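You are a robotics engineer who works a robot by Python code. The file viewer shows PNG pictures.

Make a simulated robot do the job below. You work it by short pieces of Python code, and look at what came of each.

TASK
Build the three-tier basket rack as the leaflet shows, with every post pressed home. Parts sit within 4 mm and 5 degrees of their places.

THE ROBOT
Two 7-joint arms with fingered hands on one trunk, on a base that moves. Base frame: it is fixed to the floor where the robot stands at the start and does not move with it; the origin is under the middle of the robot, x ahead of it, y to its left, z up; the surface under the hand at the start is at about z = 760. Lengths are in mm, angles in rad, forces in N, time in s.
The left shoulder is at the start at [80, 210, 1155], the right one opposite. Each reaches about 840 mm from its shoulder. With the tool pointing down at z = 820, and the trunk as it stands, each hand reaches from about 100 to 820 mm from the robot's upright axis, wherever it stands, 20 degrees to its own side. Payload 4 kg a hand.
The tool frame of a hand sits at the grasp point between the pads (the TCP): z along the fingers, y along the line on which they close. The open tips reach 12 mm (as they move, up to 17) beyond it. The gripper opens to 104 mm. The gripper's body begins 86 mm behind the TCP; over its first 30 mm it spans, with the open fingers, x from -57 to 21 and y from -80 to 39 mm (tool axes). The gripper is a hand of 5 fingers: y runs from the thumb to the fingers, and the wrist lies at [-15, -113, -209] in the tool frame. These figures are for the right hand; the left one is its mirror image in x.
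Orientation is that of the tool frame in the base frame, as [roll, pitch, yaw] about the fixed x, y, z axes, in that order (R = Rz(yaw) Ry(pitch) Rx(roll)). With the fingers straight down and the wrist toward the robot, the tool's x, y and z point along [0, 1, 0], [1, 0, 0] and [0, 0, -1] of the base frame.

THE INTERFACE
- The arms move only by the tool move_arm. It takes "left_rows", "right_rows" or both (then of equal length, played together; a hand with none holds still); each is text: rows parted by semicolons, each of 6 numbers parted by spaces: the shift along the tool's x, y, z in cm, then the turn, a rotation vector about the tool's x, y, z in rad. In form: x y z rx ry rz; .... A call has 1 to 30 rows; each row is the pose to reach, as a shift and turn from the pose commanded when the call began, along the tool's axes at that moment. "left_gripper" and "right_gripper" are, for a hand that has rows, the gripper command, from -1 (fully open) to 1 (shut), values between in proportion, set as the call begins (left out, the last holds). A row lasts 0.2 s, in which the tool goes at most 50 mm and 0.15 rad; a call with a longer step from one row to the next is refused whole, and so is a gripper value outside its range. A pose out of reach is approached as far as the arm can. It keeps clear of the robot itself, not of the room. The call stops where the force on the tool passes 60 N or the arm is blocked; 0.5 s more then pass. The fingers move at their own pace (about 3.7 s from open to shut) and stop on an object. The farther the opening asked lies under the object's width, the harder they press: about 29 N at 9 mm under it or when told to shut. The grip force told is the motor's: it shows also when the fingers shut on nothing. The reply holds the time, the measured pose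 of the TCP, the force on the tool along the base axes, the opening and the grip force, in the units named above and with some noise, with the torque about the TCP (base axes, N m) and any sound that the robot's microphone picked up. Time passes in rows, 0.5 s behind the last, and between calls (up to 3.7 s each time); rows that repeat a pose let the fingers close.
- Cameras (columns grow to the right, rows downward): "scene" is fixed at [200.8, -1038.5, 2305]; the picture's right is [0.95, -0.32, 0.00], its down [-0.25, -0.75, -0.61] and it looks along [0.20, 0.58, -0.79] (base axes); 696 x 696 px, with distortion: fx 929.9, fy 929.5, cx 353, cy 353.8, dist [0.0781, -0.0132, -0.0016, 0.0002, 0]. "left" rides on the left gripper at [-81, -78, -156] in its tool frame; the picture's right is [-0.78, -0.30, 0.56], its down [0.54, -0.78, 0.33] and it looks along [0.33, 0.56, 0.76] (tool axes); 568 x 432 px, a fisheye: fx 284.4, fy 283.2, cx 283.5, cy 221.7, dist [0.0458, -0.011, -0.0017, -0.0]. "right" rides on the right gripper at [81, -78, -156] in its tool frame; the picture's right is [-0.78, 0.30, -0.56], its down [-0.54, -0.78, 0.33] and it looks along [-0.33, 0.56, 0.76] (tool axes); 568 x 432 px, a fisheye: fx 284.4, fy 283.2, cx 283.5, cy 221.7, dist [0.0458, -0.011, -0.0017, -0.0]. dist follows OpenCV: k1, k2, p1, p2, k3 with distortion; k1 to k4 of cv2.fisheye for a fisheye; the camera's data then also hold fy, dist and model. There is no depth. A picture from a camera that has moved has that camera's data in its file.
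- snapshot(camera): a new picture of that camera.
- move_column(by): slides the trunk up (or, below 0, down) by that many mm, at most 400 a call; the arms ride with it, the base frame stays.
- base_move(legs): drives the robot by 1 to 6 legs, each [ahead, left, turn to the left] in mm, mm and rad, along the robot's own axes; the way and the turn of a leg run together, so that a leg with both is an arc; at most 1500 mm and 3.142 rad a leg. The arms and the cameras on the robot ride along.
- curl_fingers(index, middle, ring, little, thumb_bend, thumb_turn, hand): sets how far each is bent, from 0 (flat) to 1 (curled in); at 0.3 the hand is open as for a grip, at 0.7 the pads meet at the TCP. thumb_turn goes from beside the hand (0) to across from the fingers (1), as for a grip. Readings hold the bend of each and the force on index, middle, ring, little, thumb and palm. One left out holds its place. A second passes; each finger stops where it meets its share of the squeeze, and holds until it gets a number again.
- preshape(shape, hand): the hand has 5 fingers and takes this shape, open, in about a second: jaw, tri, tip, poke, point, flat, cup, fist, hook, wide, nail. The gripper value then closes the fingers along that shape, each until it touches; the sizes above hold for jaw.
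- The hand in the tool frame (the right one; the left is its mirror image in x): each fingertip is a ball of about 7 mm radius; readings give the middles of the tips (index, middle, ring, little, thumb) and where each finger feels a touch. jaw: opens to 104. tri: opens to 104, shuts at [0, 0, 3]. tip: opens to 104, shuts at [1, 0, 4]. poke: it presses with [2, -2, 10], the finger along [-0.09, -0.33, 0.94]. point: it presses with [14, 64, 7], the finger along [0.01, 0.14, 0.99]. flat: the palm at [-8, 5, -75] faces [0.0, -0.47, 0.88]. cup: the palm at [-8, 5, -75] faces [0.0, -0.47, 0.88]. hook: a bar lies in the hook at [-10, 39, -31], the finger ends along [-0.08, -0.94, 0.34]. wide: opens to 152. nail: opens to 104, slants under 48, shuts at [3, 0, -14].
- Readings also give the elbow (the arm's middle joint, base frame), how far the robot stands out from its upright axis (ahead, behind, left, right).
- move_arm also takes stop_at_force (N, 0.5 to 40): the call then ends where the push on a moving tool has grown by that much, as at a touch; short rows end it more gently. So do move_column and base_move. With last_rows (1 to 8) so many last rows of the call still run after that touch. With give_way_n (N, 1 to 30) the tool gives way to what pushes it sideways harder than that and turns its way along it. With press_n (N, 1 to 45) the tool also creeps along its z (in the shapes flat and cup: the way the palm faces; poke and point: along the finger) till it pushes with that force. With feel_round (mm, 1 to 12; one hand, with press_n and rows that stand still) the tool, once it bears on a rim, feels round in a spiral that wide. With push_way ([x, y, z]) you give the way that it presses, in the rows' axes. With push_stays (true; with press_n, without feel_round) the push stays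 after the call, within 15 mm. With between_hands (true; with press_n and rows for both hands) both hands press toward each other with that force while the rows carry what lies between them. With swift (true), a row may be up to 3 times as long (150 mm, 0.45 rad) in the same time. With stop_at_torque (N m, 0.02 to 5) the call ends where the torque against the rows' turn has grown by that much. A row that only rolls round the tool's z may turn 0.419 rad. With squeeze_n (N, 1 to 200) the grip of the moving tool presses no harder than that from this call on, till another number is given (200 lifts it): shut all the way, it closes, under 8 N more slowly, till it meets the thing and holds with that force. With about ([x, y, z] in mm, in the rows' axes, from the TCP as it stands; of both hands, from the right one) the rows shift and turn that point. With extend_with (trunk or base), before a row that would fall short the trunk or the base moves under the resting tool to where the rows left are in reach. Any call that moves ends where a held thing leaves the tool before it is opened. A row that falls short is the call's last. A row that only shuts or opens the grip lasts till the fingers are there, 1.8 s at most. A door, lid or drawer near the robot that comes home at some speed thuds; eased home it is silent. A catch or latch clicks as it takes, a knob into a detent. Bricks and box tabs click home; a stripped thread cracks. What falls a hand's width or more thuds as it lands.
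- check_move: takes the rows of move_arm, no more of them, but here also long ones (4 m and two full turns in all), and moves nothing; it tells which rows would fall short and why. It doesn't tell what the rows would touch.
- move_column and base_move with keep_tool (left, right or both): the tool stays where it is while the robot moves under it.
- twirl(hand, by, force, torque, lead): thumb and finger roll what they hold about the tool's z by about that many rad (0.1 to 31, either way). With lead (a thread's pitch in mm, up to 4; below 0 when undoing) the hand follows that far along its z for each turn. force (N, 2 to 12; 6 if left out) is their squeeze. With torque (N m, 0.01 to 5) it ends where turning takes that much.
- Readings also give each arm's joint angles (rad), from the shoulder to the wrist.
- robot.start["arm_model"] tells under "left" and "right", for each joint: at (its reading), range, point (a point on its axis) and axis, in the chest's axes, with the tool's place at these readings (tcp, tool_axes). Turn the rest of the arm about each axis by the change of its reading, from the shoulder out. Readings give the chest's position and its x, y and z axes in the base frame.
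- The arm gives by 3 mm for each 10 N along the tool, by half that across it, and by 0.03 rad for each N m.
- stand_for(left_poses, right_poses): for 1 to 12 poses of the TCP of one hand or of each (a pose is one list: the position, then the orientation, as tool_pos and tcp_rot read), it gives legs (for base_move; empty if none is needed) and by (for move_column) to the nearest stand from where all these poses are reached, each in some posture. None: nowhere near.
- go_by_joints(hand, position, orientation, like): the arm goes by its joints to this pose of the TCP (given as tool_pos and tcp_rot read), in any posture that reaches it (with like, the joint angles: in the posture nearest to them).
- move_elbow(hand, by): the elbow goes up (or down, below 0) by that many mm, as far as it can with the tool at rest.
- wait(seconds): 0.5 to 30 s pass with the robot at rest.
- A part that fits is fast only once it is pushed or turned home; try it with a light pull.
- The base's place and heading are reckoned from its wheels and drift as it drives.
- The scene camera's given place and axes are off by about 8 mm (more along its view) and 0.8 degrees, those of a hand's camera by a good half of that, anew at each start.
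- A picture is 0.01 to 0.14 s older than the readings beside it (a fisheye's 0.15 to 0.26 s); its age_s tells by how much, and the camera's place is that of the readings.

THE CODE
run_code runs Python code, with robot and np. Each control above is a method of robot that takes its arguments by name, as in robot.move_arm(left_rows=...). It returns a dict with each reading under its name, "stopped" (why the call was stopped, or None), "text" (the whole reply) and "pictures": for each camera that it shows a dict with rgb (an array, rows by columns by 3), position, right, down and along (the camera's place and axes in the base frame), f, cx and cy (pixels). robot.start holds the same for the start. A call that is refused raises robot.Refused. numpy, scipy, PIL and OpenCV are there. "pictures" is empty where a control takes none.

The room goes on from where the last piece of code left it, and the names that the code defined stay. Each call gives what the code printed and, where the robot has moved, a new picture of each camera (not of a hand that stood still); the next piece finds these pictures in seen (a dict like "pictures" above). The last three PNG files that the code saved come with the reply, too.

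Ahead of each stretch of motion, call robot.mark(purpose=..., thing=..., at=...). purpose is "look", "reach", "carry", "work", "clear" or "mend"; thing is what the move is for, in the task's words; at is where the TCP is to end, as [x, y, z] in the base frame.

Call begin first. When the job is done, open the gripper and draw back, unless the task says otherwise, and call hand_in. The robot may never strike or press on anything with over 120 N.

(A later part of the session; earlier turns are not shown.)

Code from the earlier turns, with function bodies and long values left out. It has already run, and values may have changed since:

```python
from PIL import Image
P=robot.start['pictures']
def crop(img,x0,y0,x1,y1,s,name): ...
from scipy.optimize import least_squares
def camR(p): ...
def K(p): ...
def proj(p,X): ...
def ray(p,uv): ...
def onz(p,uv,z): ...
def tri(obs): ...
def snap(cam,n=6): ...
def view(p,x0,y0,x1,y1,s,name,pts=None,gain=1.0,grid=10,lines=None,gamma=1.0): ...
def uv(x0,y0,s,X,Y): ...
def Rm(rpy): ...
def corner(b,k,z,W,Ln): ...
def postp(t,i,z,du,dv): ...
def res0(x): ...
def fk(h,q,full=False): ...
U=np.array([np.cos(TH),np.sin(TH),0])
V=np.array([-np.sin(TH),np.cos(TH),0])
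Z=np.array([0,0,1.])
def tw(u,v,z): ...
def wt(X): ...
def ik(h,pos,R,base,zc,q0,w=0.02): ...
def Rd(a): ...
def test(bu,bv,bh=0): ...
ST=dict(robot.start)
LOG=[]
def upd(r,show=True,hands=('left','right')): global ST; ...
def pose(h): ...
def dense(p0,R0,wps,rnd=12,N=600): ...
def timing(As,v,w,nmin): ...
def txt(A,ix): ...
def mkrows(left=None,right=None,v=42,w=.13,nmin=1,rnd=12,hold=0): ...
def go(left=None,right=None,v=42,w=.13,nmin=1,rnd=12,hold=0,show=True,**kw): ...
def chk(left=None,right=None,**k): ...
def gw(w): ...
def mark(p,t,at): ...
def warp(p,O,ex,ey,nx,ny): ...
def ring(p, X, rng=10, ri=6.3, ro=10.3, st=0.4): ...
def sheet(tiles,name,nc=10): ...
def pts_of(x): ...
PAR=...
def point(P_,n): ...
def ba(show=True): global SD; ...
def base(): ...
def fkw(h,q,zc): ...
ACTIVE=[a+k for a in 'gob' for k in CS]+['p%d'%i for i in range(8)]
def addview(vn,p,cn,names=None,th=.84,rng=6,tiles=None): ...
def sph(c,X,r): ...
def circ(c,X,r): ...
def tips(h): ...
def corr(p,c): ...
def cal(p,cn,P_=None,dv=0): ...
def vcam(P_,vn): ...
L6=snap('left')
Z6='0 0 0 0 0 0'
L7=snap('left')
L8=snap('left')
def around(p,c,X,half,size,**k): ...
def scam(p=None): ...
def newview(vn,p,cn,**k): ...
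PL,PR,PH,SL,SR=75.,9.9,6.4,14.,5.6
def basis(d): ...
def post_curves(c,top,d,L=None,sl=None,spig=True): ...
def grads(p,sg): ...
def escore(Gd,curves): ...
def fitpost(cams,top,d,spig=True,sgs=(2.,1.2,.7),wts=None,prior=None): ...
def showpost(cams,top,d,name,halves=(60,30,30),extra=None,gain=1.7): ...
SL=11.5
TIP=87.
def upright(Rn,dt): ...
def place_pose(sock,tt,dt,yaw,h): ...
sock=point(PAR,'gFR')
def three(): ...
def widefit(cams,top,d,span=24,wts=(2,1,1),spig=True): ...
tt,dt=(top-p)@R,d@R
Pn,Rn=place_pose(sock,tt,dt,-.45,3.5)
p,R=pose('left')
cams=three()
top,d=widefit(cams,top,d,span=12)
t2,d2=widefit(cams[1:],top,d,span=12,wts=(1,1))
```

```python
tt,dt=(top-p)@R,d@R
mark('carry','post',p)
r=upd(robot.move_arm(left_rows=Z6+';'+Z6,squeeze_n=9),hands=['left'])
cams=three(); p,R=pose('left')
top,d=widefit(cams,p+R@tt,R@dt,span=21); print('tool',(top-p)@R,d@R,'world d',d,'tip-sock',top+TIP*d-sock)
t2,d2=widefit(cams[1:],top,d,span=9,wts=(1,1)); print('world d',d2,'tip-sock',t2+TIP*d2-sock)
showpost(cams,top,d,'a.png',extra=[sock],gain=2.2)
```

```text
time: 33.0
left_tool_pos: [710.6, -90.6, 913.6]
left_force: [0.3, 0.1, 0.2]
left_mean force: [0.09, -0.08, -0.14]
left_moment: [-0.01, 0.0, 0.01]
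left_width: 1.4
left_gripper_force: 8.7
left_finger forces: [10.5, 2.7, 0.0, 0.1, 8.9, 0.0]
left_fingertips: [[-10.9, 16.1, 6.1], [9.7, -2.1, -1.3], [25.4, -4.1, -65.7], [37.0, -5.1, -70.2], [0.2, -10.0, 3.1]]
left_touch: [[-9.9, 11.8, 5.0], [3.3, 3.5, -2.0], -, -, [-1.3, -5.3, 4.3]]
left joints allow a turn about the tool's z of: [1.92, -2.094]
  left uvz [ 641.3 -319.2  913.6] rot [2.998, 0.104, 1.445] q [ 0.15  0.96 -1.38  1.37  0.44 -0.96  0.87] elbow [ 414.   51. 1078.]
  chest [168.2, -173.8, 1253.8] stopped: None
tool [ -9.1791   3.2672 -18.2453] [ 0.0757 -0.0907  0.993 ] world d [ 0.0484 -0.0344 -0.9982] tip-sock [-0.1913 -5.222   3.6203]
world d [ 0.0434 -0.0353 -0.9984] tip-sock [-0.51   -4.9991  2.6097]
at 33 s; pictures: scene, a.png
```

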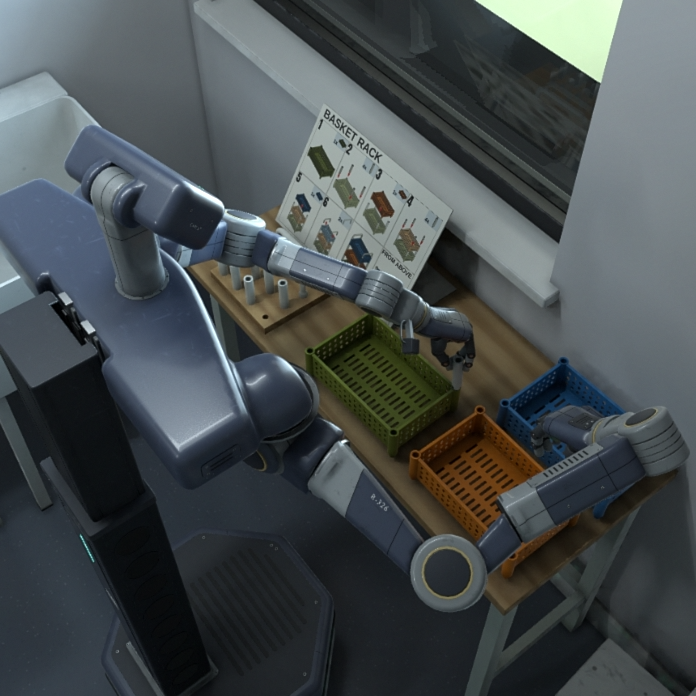

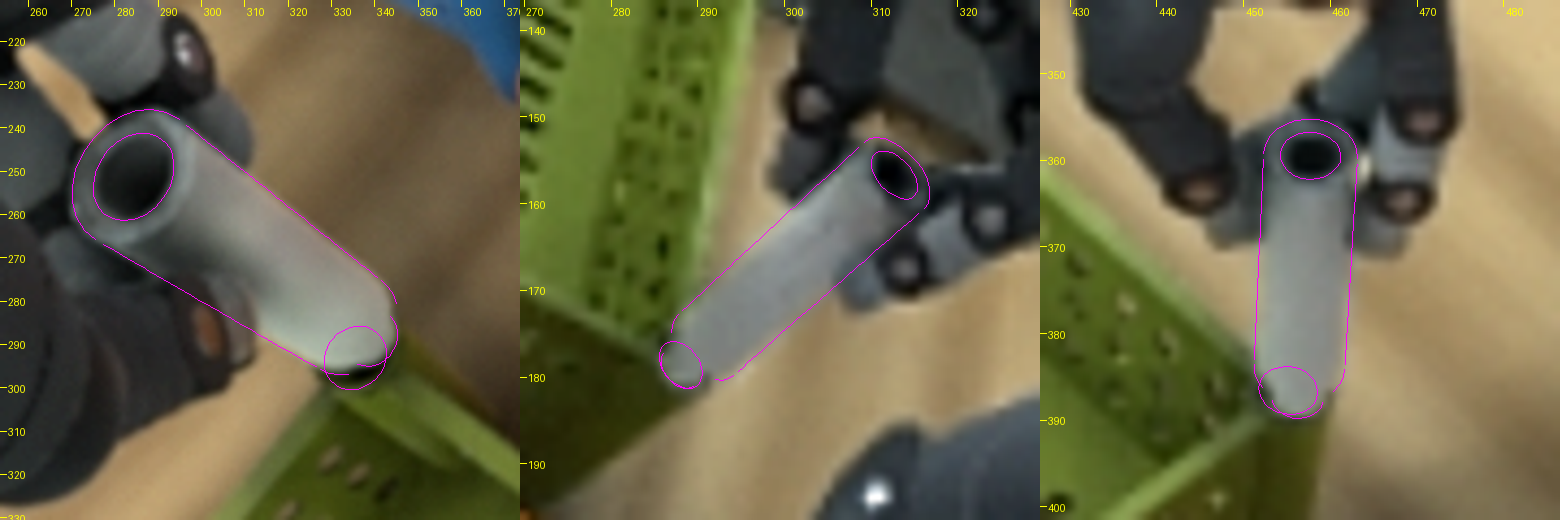

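```python
tt,dt=(top-p)@R,d@R
P1,Rn=place_pose(sock,tt,dt,-.45,2.5); P2=P1-[0,0,16]
mark('work','post',P2)
go(left=[(P1,Rn),(P2,Rn)],v=3.5,w=.04,rnd=.7,stop_at_force=4)
cams=three(); p,R=pose('left')
top,d=widefit(cams,p+R@tt,R@dt,span=9,spig=False); print('tool',(top-p)@R,d@R,'world d',d,'tip-sock',top+TIP*d-sock)
showpost(cams,top,d,'a.png',extra=[sock],gain=2.2)
Image.fromarray(np.hstack([around(c,c,top+40*d,h,520,gain=2.4) for c,h in zip(cams,(60,30,30))])).save('b.png')
```

```text
time: 35.4
left_tool_pos: [714.5, -88.3, 900.1]
left_force: [0.1, -0.7, 1.6]
left_moment: [-0.03, -0.01, -0.02]
left_width: 1.5
left_gripper_force: 9.0
left_finger forces: [11.0, 5.2, 0.1, 0.1, 8.7, 0.0]
left_fingertips: [[-9.6, 16.4, 6.0], [8.8, -1.5, 0.6], [25.4, -4.1, -65.7], [37.0, -5.1, -70.2], [0.4, -11.4, 2.8]]
left_touch: [[-9.4, 11.9, 5.1], [3.6, 5.2, -3.2], -, -, [-1.8, -5.1, 3.9]]
left joints allow a turn about the tool's z of: [1.745, -1.745]
heard: snap
stopped in row 9 (left hand): the force on the tool changed by as much as was asked; the commanded pose now lies on the row's line, as far along as the tool got
  left uvz [ 645.8 -318.3  900.1] rot [3.049, 0.075, 1.45] q [ 0.11  0.98 -1.37  1.3   0.49 -0.97  0.83] elbow [ 416.   45. 1085.]
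  chest [168.0, -173.9, 1253.8] stopped: stopped in row 9 (left hand): the force on the tool changed by as much as was asked; the commanded pose now lies on the row's line, as far along as the tool got
tool [ -6.8034   3.435  -18.4787] [ 0.0641 -0.1127  0.9916] world d [-0.0217 -0.0083 -0.9997] tip-sock [ -1.0573   1.0268 -10.2134]
at 35 s; pictures: scene, left, a.png, b.png
```

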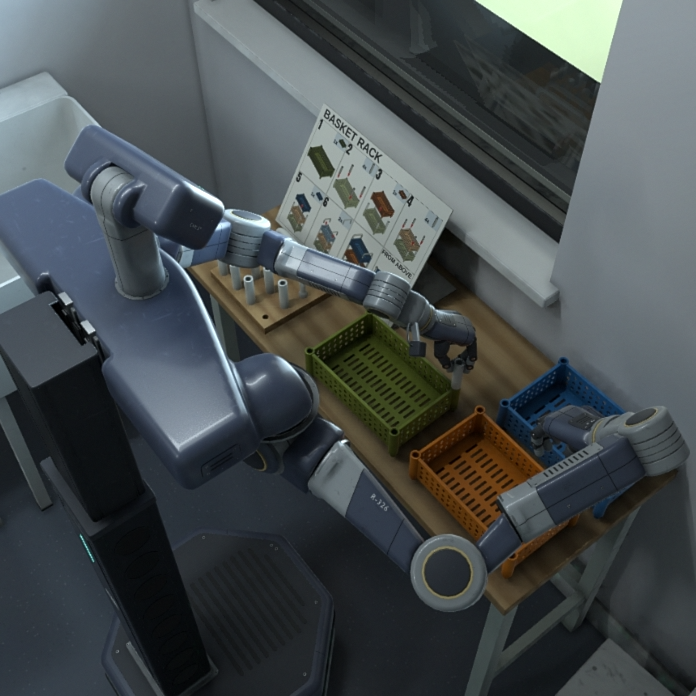

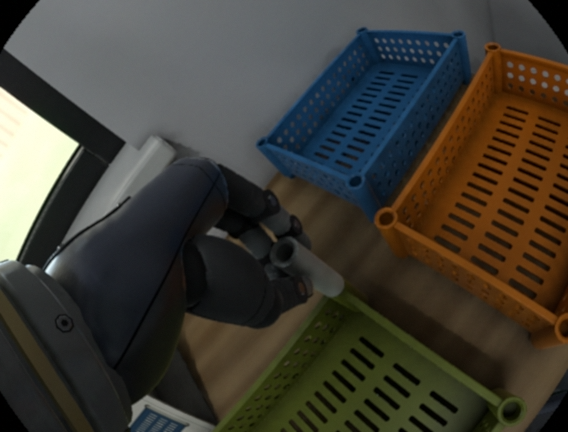

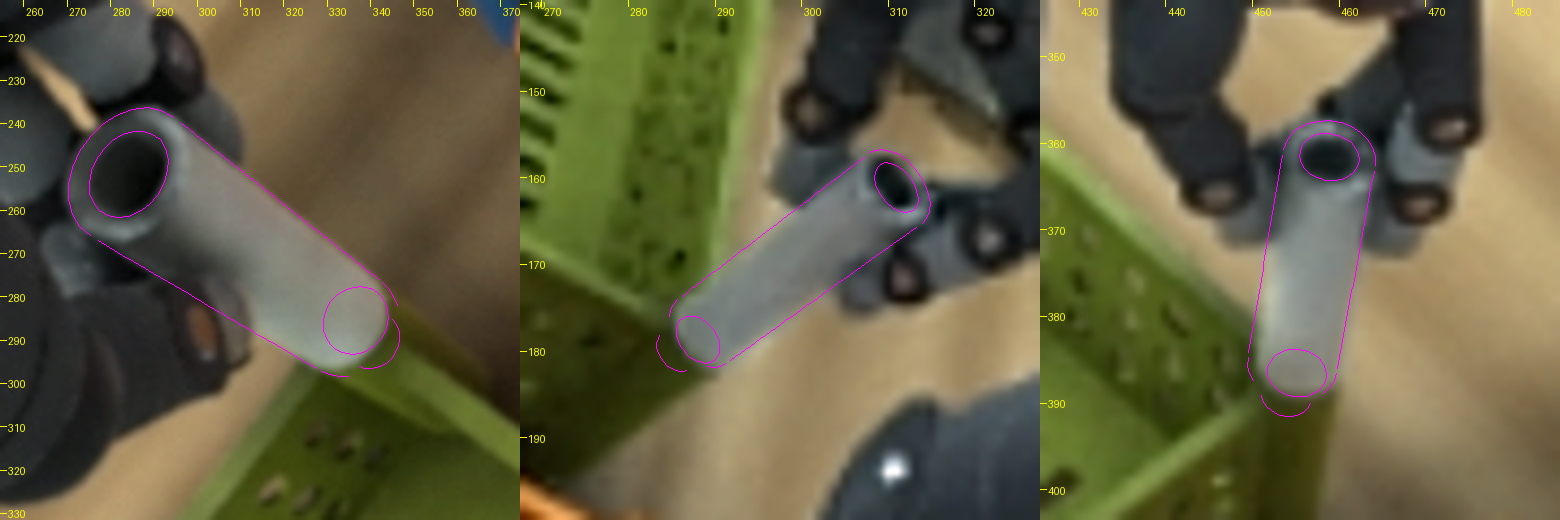

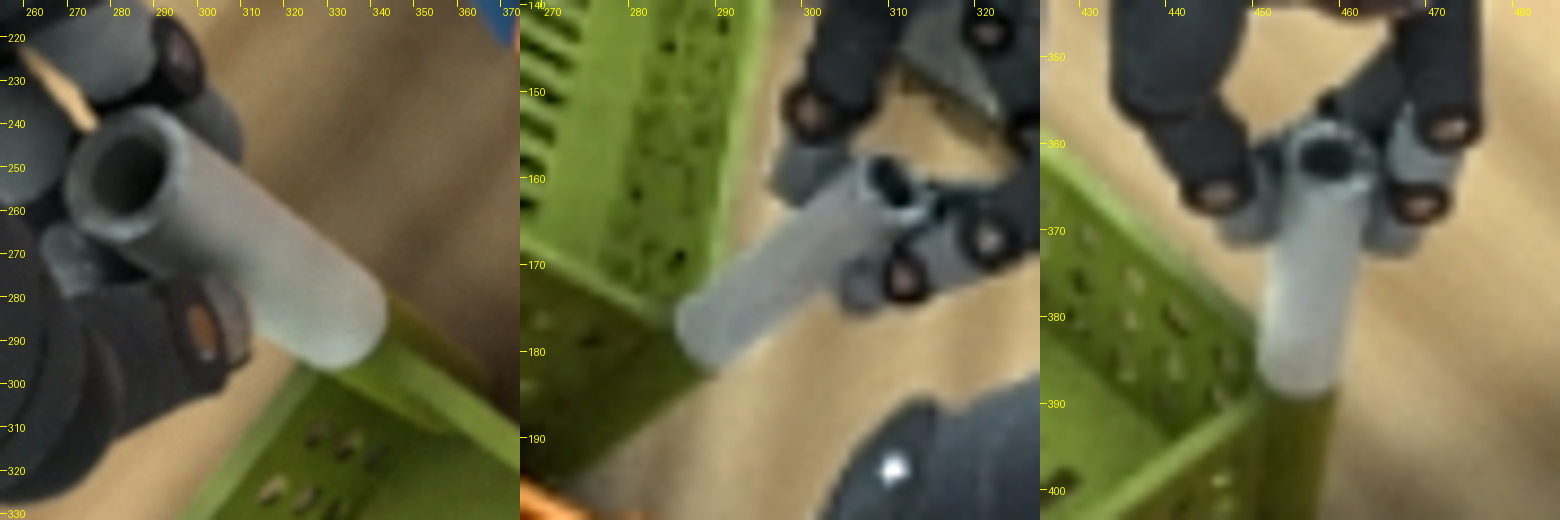

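```python
def rel(h,*dws):
    p,R=pose(h); return '; '.join('%.3f %.3f %.3f 0 0 0'%tuple(np.array(dw)@R/10) for dw in dws)
mark('work','post',p-[0,0,3])
r=upd(robot.move_arm(left_rows=rel('left',(0,0,-1.5),(0,0,-3),(0,0,-3.5),(0,0,-3.5)),stop_at_force=12),hands=['left'])
camsA=three(); p,R=pose('left'); tA,dA=fitpost(camsA,top,d,spig=False,sgs=(1.2,.7),wts=[2,1,1]); print('pressed',tA-sock,dA)
r=upd(robot.move_arm(left_rows=rel('left',(0,0,3),(0,0,6),(0,0,7.5),(0,0,7.5),(0,0,7.5))),hands=['left'])
camsB=three(); p,R=pose('left'); tB,dB=fitpost(camsB,top+[0,0,2],d,spig=False,sgs=(1.2,.7),wts=[2,1,1]); print('pulled',tB-sock,dB)
def diffview(a,b,X,half,size=520):
    c=dict(a); A=a['rgb'].astype(float).mean(2);B=b['rgb'].astype(float).mean(2); B*=A.mean()/B.mean(); c['rgb']=np.clip(np.dstack([A,B,B]),0,255).astype(np.uint8); return around(c,a,X,half,size,gain=2.6)
Image.fromarray(np.hstack([diffview(camsA[1],camsB[1],sock-U*30,50,700),diffview(camsA[2],camsB[2],sock-U*30,50,700)])).save('a.png')
```

```text
time: 36.3
left_tool_pos: [714.3, -89.4, 898.9]
left_force: [-1.3, -0.3, 5.5]
left_moment: [-0.04, 0.0, -0.01]
left_width: 1.8
left_gripper_force: 9.0
left_finger forces: [10.6, 3.1, 0.1, 0.0, 10.2, 0.0]
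left_fingertips: [[-9.6, 16.4, 6.0], [9.6, -0.8, -0.2], [25.4, -4.1, -65.7], [37.0, -5.1, -70.2], [0.4, -11.4, 2.8]]
left_touch: [[-9.1, 12.3, 5.4], [3.4, 3.6, -2.0], -, -, [-0.3, -5.3, 4.4]]
left joints allow a turn about the tool's z of: [1.745, -1.745]
  left uvz [ 645.2 -319.3  898.9] rot [3.046, 0.076, 1.45] q [ 0.11  0.97 -1.37  1.3   0.48 -0.96  0.83] elbow [ 420.   45. 1081.]
  chest [167.8, -173.7, 1255.9] stopped: None
pressed [ 2.2196  1.5686 75.6467] [-0.0273 -0.0094 -0.9996]
time: 37.4
left_tool_pos: [714.1, -87.8, 902.5]
left_force: [-0.1, -0.3, -1.1]
left_mean force: [-0.45, 0.5, -0.88]
left_moment: [-0.01, 0.02, 0.0]
left_width: 2.4
left_gripper_force: 6.2
left_finger forces: [8.9, 5.0, 0.0, 0.0, 6.6, 0.0]
left_fingertips: [[-9.6, 16.4, 6.0], [8.8, -0.9, -0.1], [25.4, -4.1, -65.7], [37.0, -5.1, -70.2], [0.4, -11.4, 2.8]]
left_touch: [[-9.3, 12.2, 5.4], [4.0, 5.5, -2.0], -, -, [-2.1, -5.3, 4.1]]
left joints allow a turn about the tool's z of: [1.745, -1.745]
  left uvz [ 645.5 -317.7  902.5] rot [3.05, 0.076, 1.449] q [ 0.11  0.98 -1.37  1.3   0.49 -0.98  0.82] elbow [ 420.   47. 1080.]
  chest [169.0, -173.4, 1255.6] stopped: None
pulled [ 1.1484  2.7096 77.1084] [-0.022  -0.0072 -0.9997]
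at 37 s; pictures: scene, a.png
```

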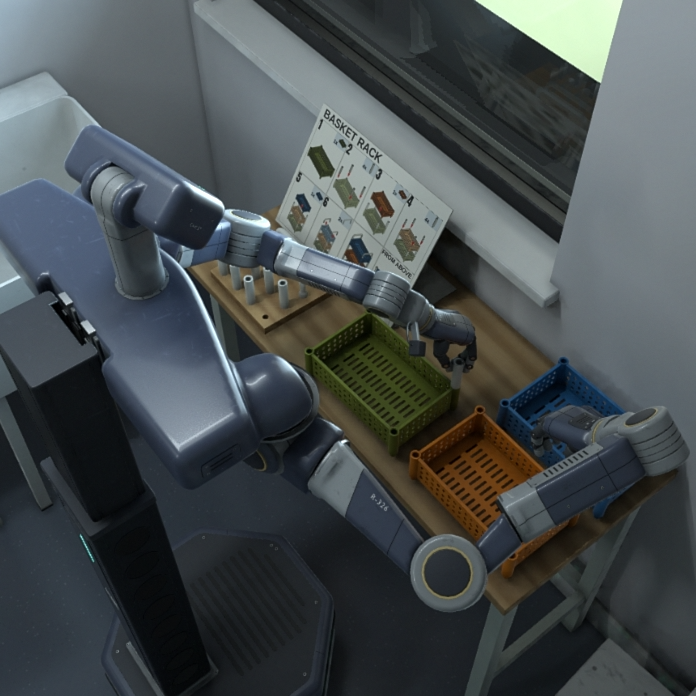

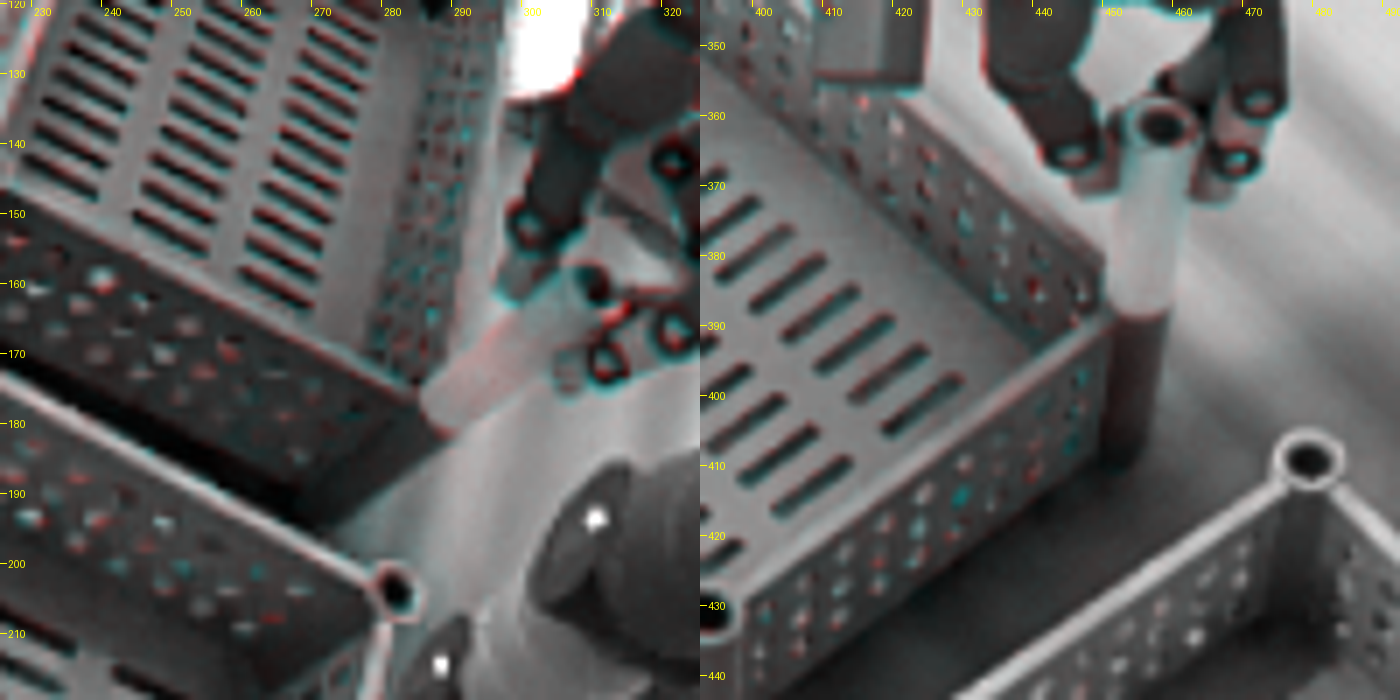

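```python
p,R=pose('left')
mark('clear','post',p+[0,0,60])
r=upd(robot.move_arm(left_rows=rel('left',(0,0,-1.5),(0,0,-1.5),(0,0,-1.5),(0,0,-1.5)),left_gripper=gw(38)),hands=['left'])
def tool_of(Lx,h='left'):
    # tool pose from the camera's given place
    sx=-1 if h=='left' else 1
    return None
RT0={h:(camR(P[h])@Rm(robot.start[h+'_tcp_rot'])) for h in ('left','right')}
for Lx,lg in ((L6,[l for l in LOG if abs(l['time']-20.6)<.06][0]),(L7,[l for l in LOG if abs(l['time']-22.9)<.06][0]),(L8,[l for l in LOG if abs(l['time']-24.5)<.06][0])):
    p_,R_=np.array(lg['left_tool_pos']),Rm(lg['left_tcp_rot']); c=cal(Lx,'left')
    t_,d_=fitpost([c],p_+R_@np.array([0,0 if Lx is L6 else 4,-17.]),R_@np.array([0,0 if Lx is L6 else -.05,1]),spig=Lx is L8,prior=lambda t,d:.002*((t-p_)@R_[:,2]+17)**2)
    print((t_-p_)@R_,d_@R_,'at grip',(t_+21*d_-p_)@R_)
```

```text
time: 38.7
left_tool_pos: [714.0, -87.4, 899.9]
left_force: [-0.7, -0.5, 0.3]
left_mean force: [-0.03, 0.4, -0.2]
left_moment: [0.0, 0.01, 0.0]
left_width: 37.8
left_gripper_force: 0.0
left_finger forces: [0.1, 0.1, 0.0, 0.1, 0.1, 0.1]
left_fingertips: [[-8.5, 25.9, 3.6], [8.0, 27.2, 4.0], [25.5, -7.2, -60.5], [35.9, -8.1, -62.8], [-0.2, -27.5, 2.7]]
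left joints allow a turn about the tool's z of: [1.745, -1.745]
  left uvz [ 645.6 -317.3  899.9] rot [3.048, 0.076, 1.449] q [ 0.11  0.98 -1.37  1.3   0.49 -0.98  0.82] elbow [ 419.   46. 1084.]
  chest [169.0, -173.5, 1255.6] stopped: None
[ -0.5781   1.0293 -16.5575] [0.0153 0.0107 0.9998] at grip [-0.2569  1.2545  4.4389]
[ -0.896    5.5947 -16.7641] [-0.0158 -0.0859  0.9962] at grip [-1.2271  3.7901  4.1556]
[ -2.0847   4.4571 -16.6649] [-0.0337 -0.0919  0.9952] at grip [-2.792   2.5275  4.2342]
at 39 s; pictures: scene, left
```

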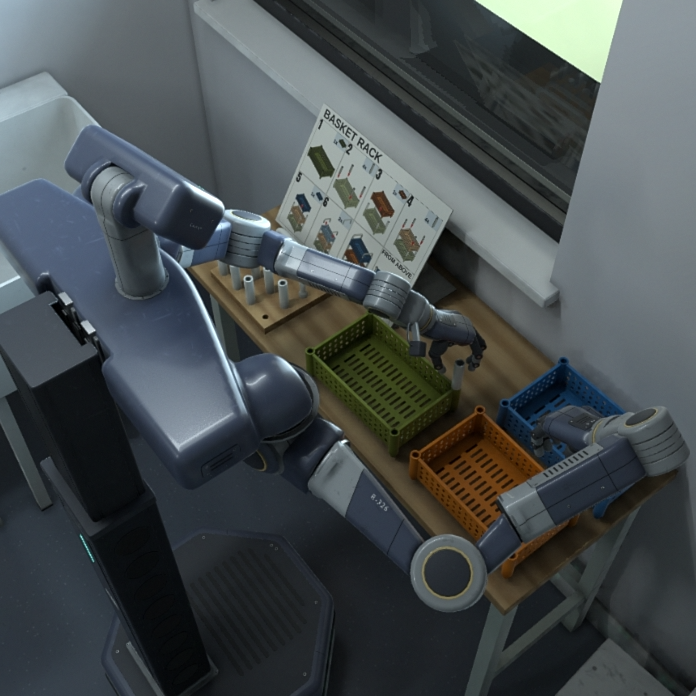

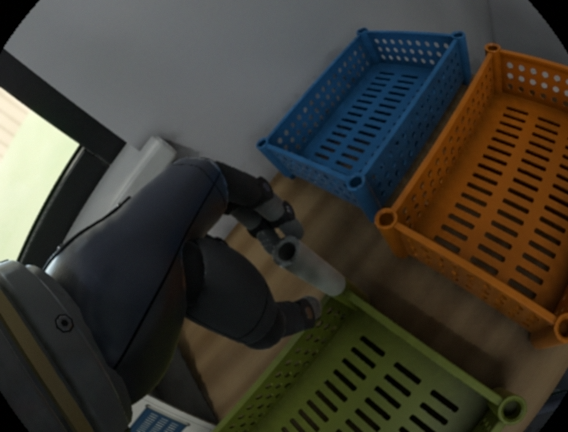

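```python
cams=three(); tF,dF=fitpost(cams,sock+[0,0,76],-Z,spig=False,sgs=(1.2,.7),wts=[2,1,1]); print('post 1',tF-sock,dF)
ACTIVE.remove('gFR')
GOFF=np.array([.5,2.8,0]); GD=18
def over_post(n,A=.8,up=55):
    X=point(PAR,n); p,R=pose('left'); H=X-Rd(A)@GOFF+[0,0,20]
    mark('reach','post',H-[0,0,20+GD])
    zt=max(p[2]+up,935)
    go(left=[(p+[0,0,32],R),(np.r_[p[:2],zt]+V*5,None),(np.r_[H[:2],max(zt-35,915)]-V*25,None),(H,Rd(A))],rnd=10)
    c=cal(snap('left',4),'left'); q,Y,sc,W=ring(c,X,rng=6); print(n,'seen - model',(Y-X).round(2),sc)
    return Y
Y=over_post('p2')
def relocate(b,names,cams):
    tiles=[]
    for c in cams:
        for n in names:
            X=point(PAR,n); q,Y,sc,W=ring(c,X,rng=8); print(n,(Y-X)[:2].round(1),round(sc,2),end=' | ')
        print()
relocate('g',['gFL','gNL','gNR'],[scam(snap('scene',4)),cal(snap('right',4),'right')])
```

```text
post 1 [ 2.4355 -0.2254 75.5129] [-0.028  -0.0118 -0.9995]
time: 43.1
left_tool_pos: [399.1, 282.6, 877.1]
left_force: [0.0, 0.3, 0.2]
left_moment: [0.03, 0.01, 0.0]
left_width: 37.9
left_gripper_force: 0.0
left_finger forces: [0.0, 0.0, 0.1, 0.0, 0.0, 0.0]
left_fingertips: [[-8.5, 25.9, 3.6], [9.4, 25.9, 3.8], [24.7, -7.6, -55.3], [36.2, -8.1, -62.4], [-0.2, -27.5, 2.7]]
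left joints allow a turn about the tool's z of: [1.222, -0.698]
  left uvz [469.8 135.7 877.1] rot [-3.138, -0.005, 2.707] q [ 1.67  0.92 -2.04  2.07  0.16 -1.42  1.41] elbow [ 131.  235. 1083.]
  chest [166.7, -171.6, 1255.7] stopped: None
p2 seen - model [ 1.07 -2.46  0.  ] 0.94929438829422
gFL [-0.   0.1] 0.93 | gNL [ 0.6 -0.4] 0.95 | gNR [1.8 0.1] 0.97 | 
gFL [-1.   0.4] 0.88 | gNL [ 0.3 -0.1] 0.86 | gNR [1.9 0.6] 0.94 |
at 43 s; pictures: scene, left
```

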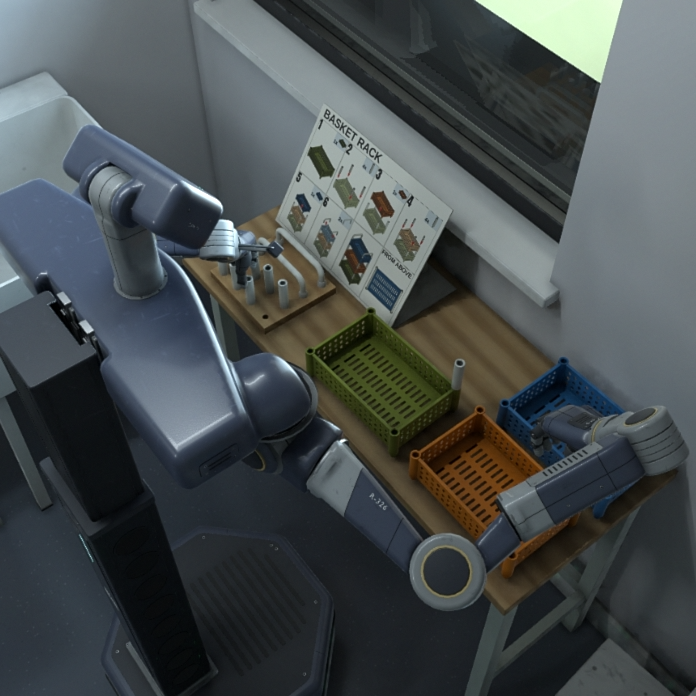

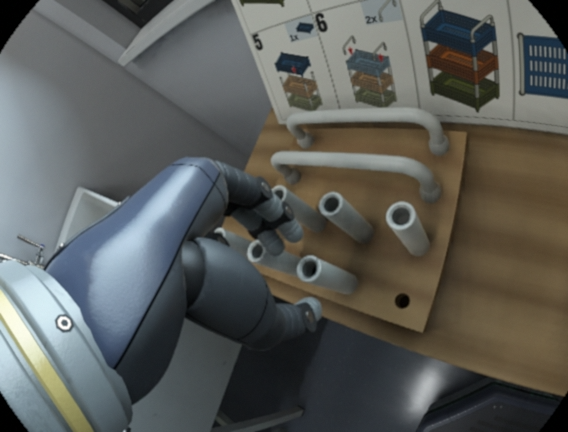

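```python
def offset(c,pts,th=.85,sd=2.5,quiet=False):
    # shift to add to model points so that they are where this camera sees them
    O=[]
    for n,X in pts.items():
        q=proj(c,X)[0]
        if not(6<q[0]<c['rgb'].shape[1]-6 and 6<q[1]<c['rgb'].shape[0]-6): continue
        q,Y,sc,W=ring(c,X,rng=7)
        if sc>th: O.append((n,X,q,Y))
    if not O: return np.zeros(3),{}
    f=lambda s:np.r_[((proj(c,np.array([o[1] for o in O])+s)-np.array([o[2] for o in O]))/.4).ravel(),s/sd]
    s=least_squares(f,np.zeros(3),loss='soft_l1',f_scale=2)
    if not quiet: print('offset',s.x.round(2),[(o[0],(o[3]-o[1])[:2].round(1).tolist()) for o in O],'res',s.fun[:-3].round(1))
    return s.x,{o[0]:onz(c,o[2],o[1][2]+s.x[2])[0] for o in O}
c=cal(snap('left',4),'left')
s,Ys=offset(c,{n:point(PAR,n) for n in ACTIVE if n[0]=='p'})
cs=scam(snap('scene',4)); offset(cs,{n:point(PAR,n) for n in ACTIVE if n[0]=='p'})
print([ (l['time'],l['chest position'],l['robot x, y, heading'],l['right_tool_pos']) for l in LOG[-8:]])
```

```text
offset [ 0.85 -1.93 -0.9 ] [('p2', [1.1, -2.5]), ('p6', [0.9, -2.4]), ('p7', [0.6, -2.4])] res [-0.1  0.2  0.1  0.5 -0.1 -0.6]
offset [ 0.15 -0.12 -0.08] [('p6', [0.2, -0.1]), ('p7', [0.1, -0.3])] res [-0.1  0.1  0.1 -0.1]
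[(30.5, [168.2, -173.9, 1253.8], [165.6, -174.0, 0.347], [712.4, -443.1, 1111.0]), (32.2, [168.1, -173.7, 1253.8], [165.6, -174.0, 0.347], [712.3, -442.9, 1111.0]), (33.0, [168.2, -173.8, 1253.8], [165.6, -174.0, 0.347], [712.4, -443.0, 1111.0]), (35.4, [168.0, -173.9, 1253.8], [165.6, -174.0, 0.349], [712.4, -442.9, 1111.0]), (36.3, [167.8, -173.7, 1255.9], [165.6, -174.0, 0.349], [711.8, -442.3, 1109.9]), (37.4, [169.0, -173.4, 1255.6], [165.6, -174.0, 0.347], [712.3, -442.3, 1109.9]), (38.7, [169.0, -173.5, 1255.6], [165.6, -174.0, 0.347], [712.0, -442.9, 1110.2]), (43.1, [166.7, -171.6, 1255.7], [165.6, -174.0, 0.347], [711.9, -442.2, 1109.5])]
at 43 s; pictures: none, as the robot has not moved
```

```python
def grip_post(n,Y,A=.8,w=9,sq=10):
    H=Y-Rd(A)@GOFF
    mark('reach','post',H-[0,0,GD])
    go(left=[(H+[0,0,12],Rd(A)),(H-[0,0,GD],Rd(A))],rnd=3,v=14,show=False)
    p,R=pose('left'); c0=cal(snap('left',3),'left'); t0,d0=fitpost([c0],Y,-Z,spig=False,prior=lambda t,d:.002*(t[2]-Y[2])**2); print('before',(t0-p)@R,d0@R,ST['left_force'],ST['left_finger forces'])
    upd(robot.move_arm(left_rows=';'.join([Z6]*3),left_gripper=gw(w),squeeze_n=sq),hands=['left'])
    p,R=pose('left'); c=cal(snap('left',3),'left'); t,d=fitpost([c],t0,d0,spig=False,prior=lambda t,d:.002*(t[2]-Y[2])**2); print('after',(t-p)@R,d@R)
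    Image.fromarray(np.hstack([around(c_,c_,t_+40*d_,60,480,gain=1.8,lines=post_curves(c_,t_,d_)) for c_,t_,d_ in ((c0,t0,d0),(c,t,d))])).save('a.png')
    ACTIVE.remove(n); return (t-p)@R,d@R
tt,dt=grip_post('p2',Ys['p2'])
```

```text
before [  0.5721   3.6304 -18.2902] [-0.0015 -0.0126  0.9999] [0.7, 0.0, 0.3] [0.1, 0.0, 0.0, 0.0, 0.1, 0.0]
time: 46.4
left_tool_pos: [400.2, 285.1, 833.3]
left_force: [-0.7, -0.3, -0.8]
left_mean force: [-0.29, 0.15, -0.01]
left_moment: [-0.02, -0.01, 0.0]
left_width: 12.6
left_gripper_force: 7.1
left_finger forces: [2.1, 3.2, 0.0, 0.0, 5.6, 0.0]
left_fingertips: [[-8.1, 12.7, 4.3], [9.4, 12.0, 3.9], [24.8, -7.0, -62.9], [35.9, -7.2, -68.0], [-0.5, -14.5, 2.7]]
left_touch: [[-6.5, 8.2, 3.7], [5.2, 8.0, 3.4], -, -, [-0.8, -9.2, 3.2]]
left joints allow a turn about the tool's z of: [6.283, -1.047]
  left uvz [471.7 137.7 833.3] rot [3.134, -0.001, 2.708] q [ 1.64  0.93 -2.15  1.95  0.08 -1.3   1.53] elbow [ 138.  240. 1086.]
  chest [167.6, -171.9, 1255.4] stopped: None
after [  0.3552   2.483  -17.68  ] [0.1569 0.181  0.9709]
at 46 s; pictures: scene, left, a.png
```

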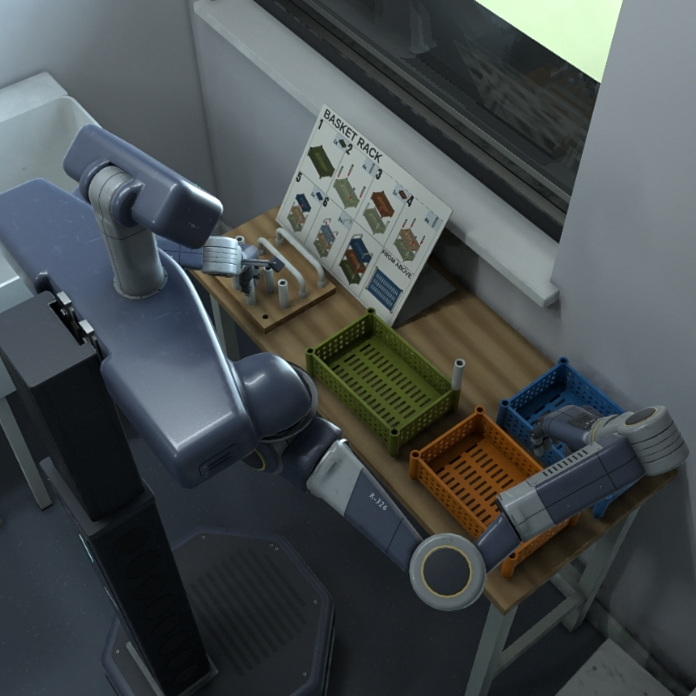

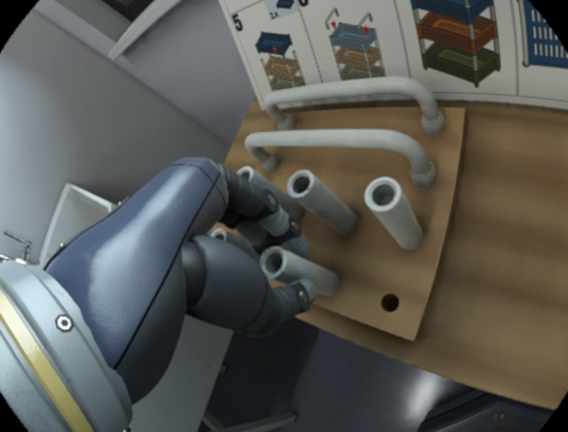

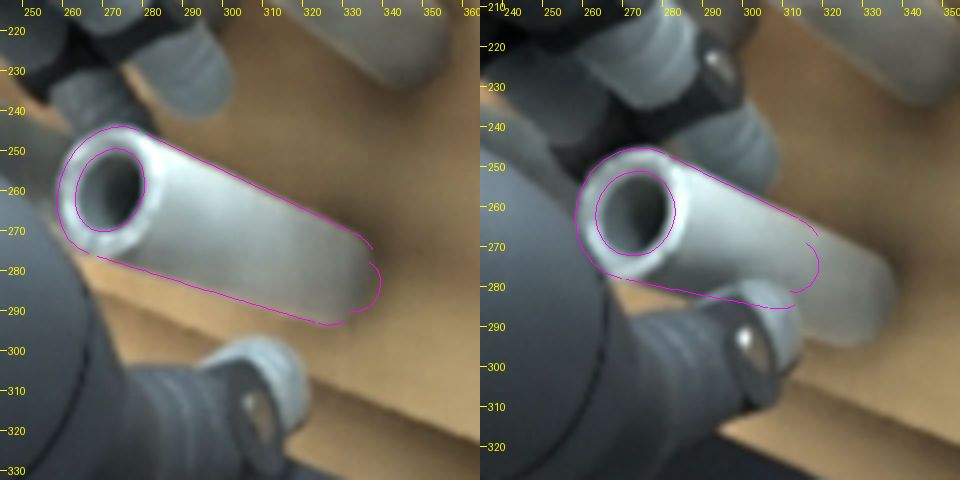

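```python
_pc=post_curves
def post_curves(c,top,d,L=None,sl=None,spig=True):
    L=L or PL; sl=sl or SL
    w=c['position']-top; w=w-(w@d)*d; D=np.linalg.norm(w); a=w/D; b=np.cross(d,a); out=[]
    def arc(z,r,t0,t1,n): t=np.linspace(t0,t1,n); return top+z*d+r*(np.outer(np.cos(t),a)+np.outer(np.sin(t),b))
    ph=np.arccos(PR/D)
    out+=[arc(0,PH,0,2*np.pi,24),arc(0,PR,ph,2*np.pi-ph,14)]
    for s in (1,-1): out.append(top+np.outer(np.linspace(2,L-2,30),d)+PR*(np.cos(ph)*a+s*np.sin(ph)*b))
    if spig: out+=[arc(L,PR,.8,ph,5),arc(L,PR,-ph,-.8,5),arc(L+sl,SR,-1.3,1.3,20)]
    else: out+=[arc(L,PR,-ph,ph,30)]
    return [proj(c,o) for o in out]
PL=74.5;PH=6.1;SL=11.
def fitbasket(name,cams,corners,z=None,dz=0,th=.85,rng=8):
    b=np.array(PAR[name],float); O=[]
    for c in cams:
        for k in corners:
            X=point(PAR,name+k)+[0,0,dz]; q=proj(c,X)[0]
            if not(6<q[0]<c['rgb'].shape[1]-6 and 6<q[1]<c['rgb'].shape[0]-6): continue
            q,Y,sc,W=ring(c,X,rng=rng)
            if sc>th: O.append((c,k,q))
    def f(x):
        P_=dict(PAR); P_[name]=np.r_[x,b[3:]]
        return np.r_[np.concatenate([(proj(c,point(P_,name+k)+[0,0,dz])[0]-q)/(.2 if c['model']!='fisheye' else .5) for c,k,q in O]),(x-b[:3])/[5,5,.02]]
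    s=least_squares(f,b[:3],x_scale=[1,1,.01],loss='soft_l1',f_scale=2); PAR[name]=np.r_[s.x,b[3:]]
    print(name,PAR[name].round(3),'moved',(s.x-b[:3]).round(3),len(O),'res',np.abs(s.fun[:-3]).max().round(1))
PAR['G']=PAR['g'].copy()
fitbasket('G',[scam(snap('scene',4)),cal(snap('right',4),'right')],['FL','NL','NR'])
def carry_post(sock,yaw,tt,dt,h=14,clear=0):
    p,R=pose('left'); Pn,Rn=place_pose(sock,tt,dt,yaw,h); mark('carry','post',Pn-[0,0,h+11])
    zt=max(Pn[2]+22,p[2]+112)+clear
    go(left=[(p+[0,0,30],R),(np.r_[p[:2],zt],None),(np.r_[Pn[:2],zt],None),(Pn,Rn)],rnd=12)
    return look_post(sock,tt,dt)
def look_post(sock,tt,dt,spig=True):
    cams=three(); p,R=pose('left')
    top,d=widefit(cams,p+R@tt,R@dt,span=9,spig=spig); print('tool',(top-p)@R,d@R,'world d',d,'tip-sock',top+TIP*d-sock)
    Image.fromarray(np.hstack([around(c,c,top+45*d,h,520,gain=2,lines=post_curves(c,top,d,spig=spig)+([circ(c,sock,6.5)] if spig else [])) for c,h in zip(cams,(60,30,30))])).save('a.png')
    return (top-p)@R,d@R,cams
sock=point(PAR,'GNR')
tt,dt,cams=carry_post(sock,-.45,np.array([.4,2.5,-18]),np.array([0,0,1.]))
```

```text
G [594.594 -10.148   0.394] moved [0.959 0.212 0.006] 6 res 0.6
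time: 51.1
left_tool_pos: [570.3, -155.5, 929.2]
left_force: [0.3, 0.0, -0.2]
left_moment: [-0.03, -0.05, -0.02]
left_width: 13.3
left_gripper_force: 6.8
left_finger forces: [1.9, 3.8, 0.0, 0.1, 6.0, 0.0]
left_fingertips: [[-8.6, 12.8, 3.0], [9.4, 12.0, 3.9], [25.1, -3.8, -65.1], [37.5, -4.1, -71.2], [-1.0, -15.1, 3.4]]
left_touch: [[-5.8, 8.0, 3.3], [5.8, 7.5, 4.2], -, -, [0.2, -8.5, 3.7]]
left joints allow a turn about the tool's z of: [3.665, -2.094]
  left uvz [ 487.5 -334.4  929.2] rot [3.138, 0.002, 1.459] q [ 0.04  1.   -1.54  1.74  0.4  -1.44  1.2 ] elbow [ 428.   23. 1093.]
  chest [168.6, -173.7, 1254.9] stopped: None
tool [  2.9485   1.1779 -18.6336] [-0.015  -0.032   0.9994] world d [-0.0302 -0.0137 -0.9995] tip-sock [ 0.3299  2.1062 18.3684]
at 51 s; pictures: scene, left, a.png
```

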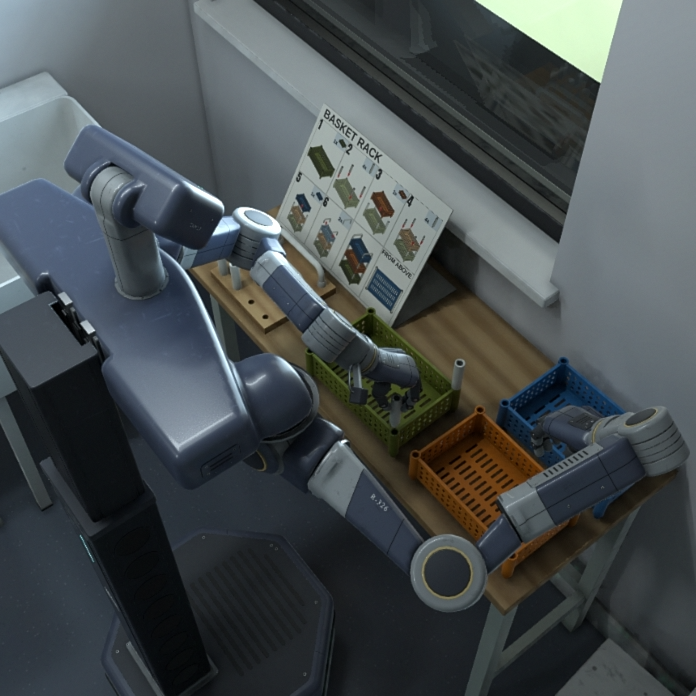

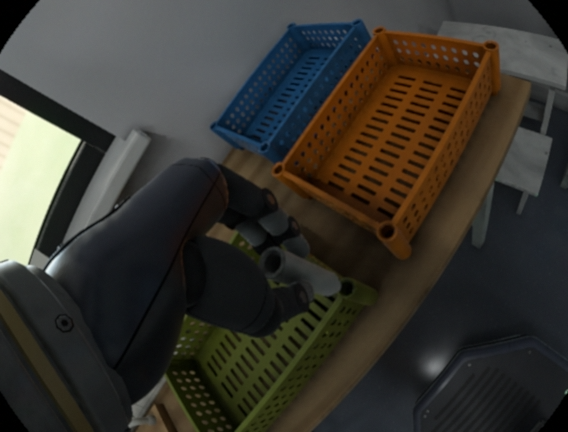

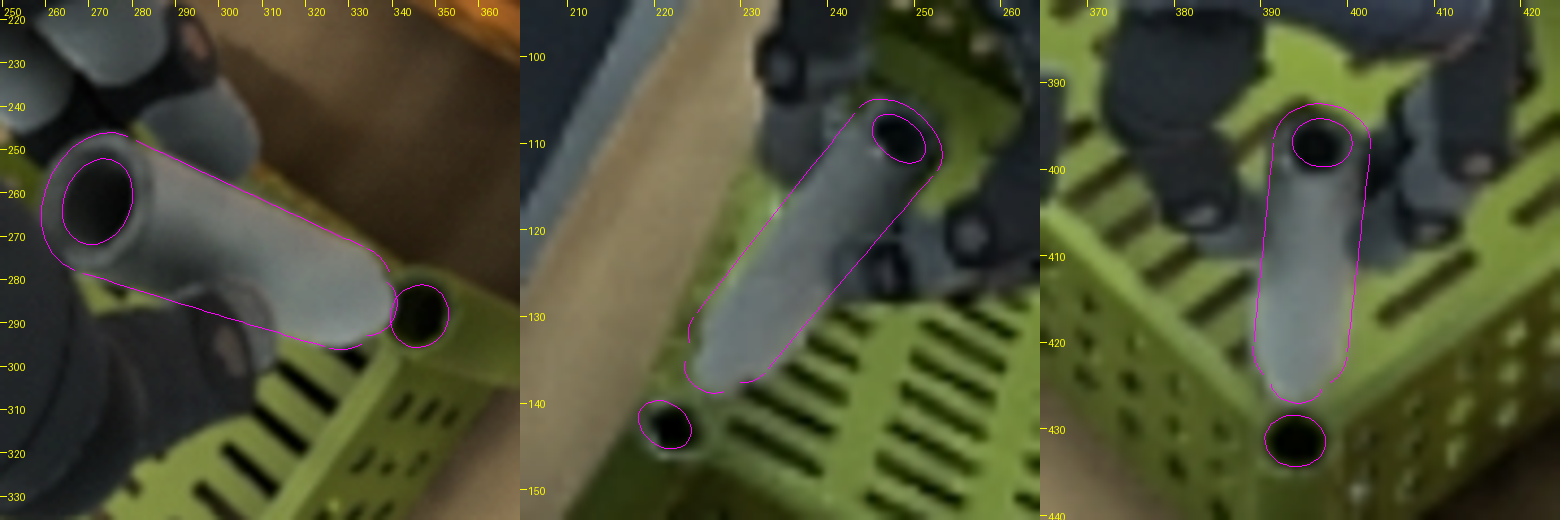

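```python
def align(c,X,th=.8):
    q,Y,sc,W=ring(c,X,rng=4); c=dict(c)
    if sc>th: c['position']=c['position']-(Y-X)
    print((Y-X)[:2].round(1),round(sc,2),end=' | '); return c
def look_post(sock,tt,dt,spig=True):
    cams=three(); p,R=pose('left'); c0=cams[0]['position']
    if spig: cams=[align(c,sock) for c in cams]
    sh=cams[0]['position']-c0
    top,d=widefit(cams,p+R@tt,R@dt,span=9,spig=spig); print('\ntool',(top-p-sh)@R,d@R,'world d',d,'tip-sock',top+TIP*d-sock)
    Image.fromarray(np.hstack([around(c,c,top+45*d,h,520,gain=2,lines=post_curves(c,top,d,spig=spig)+([circ(c,sock,6.5)] if spig else [])) for c,h in zip(cams,(60,30,30))])).save('a.png')
    return (top-p)@R,d@R,cams
tt,dt,cams=look_post(sock,tt,dt)
def insert_post(sock,yaw,tt,dt,F=7):
    P1,Rn=place_pose(sock,tt,dt,yaw,4); P2=P1-[0,0,20]
    mark('work','post',P1-[0,0,15.5])
    go(left=[(P1,Rn),(P2,Rn)],v=4.5,w=.04,rnd=1,stop_at_force=F)
    return look_post(sock,tt,dt,spig=False)
tt,dt,cams=insert_post(sock,-.45,tt,dt)
```

```text
[ 0.1 -0.8] 0.84 | [2.3 1.7] 0.93 | [ 0.2 -0.3] 0.97 | 
tool [  1.8905   0.1445 -20.2256] [-0.0129 -0.0289  0.9995] world d [-0.0269 -0.012  -0.9996] tip-sock [-0.6219  2.1157 19.9485]
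time: 53.8
left_tool_pos: [567.6, -157.4, 895.3]
left_force: [0.7, 1.1, 5.3]
left_moment: [0.03, -0.02, 0.02]
left_width: 12.9
left_gripper_force: 10.3
left_finger forces: [4.0, 6.5, 0.0, 0.0, 8.9, 0.0]
left_fingertips: [[-7.4, 13.4, 3.0], [8.9, 12.6, 4.2], [25.1, -3.8, -65.1], [37.5, -4.1, -71.2], [-0.3, -13.6, 3.0]]
left_touch: [[-5.8, 7.7, 3.5], [5.8, 8.9, 3.2], -, -, [0.2, -8.3, 2.8]]
left joints allow a turn about the tool's z of: [3.665, -2.094]
heard: snap
  left uvz [ 484.3 -335.3  895.3] rot [3.114, -0.009, 1.457] q [ 0.04  0.95 -1.62  1.7   0.31 -1.38  1.25] elbow [ 418.   28. 1081.]
  chest [168.8, -173.8, 1254.8] stopped: None

tool [ -0.754    1.8516 -24.4508] [-0.0006 -0.0169  0.9999] world d [ 0.0116  0.0071 -0.9999] tip-sock [ 0.8815 -1.9206 -9.7184]
at 54 s; pictures: scene, left, a.png
```

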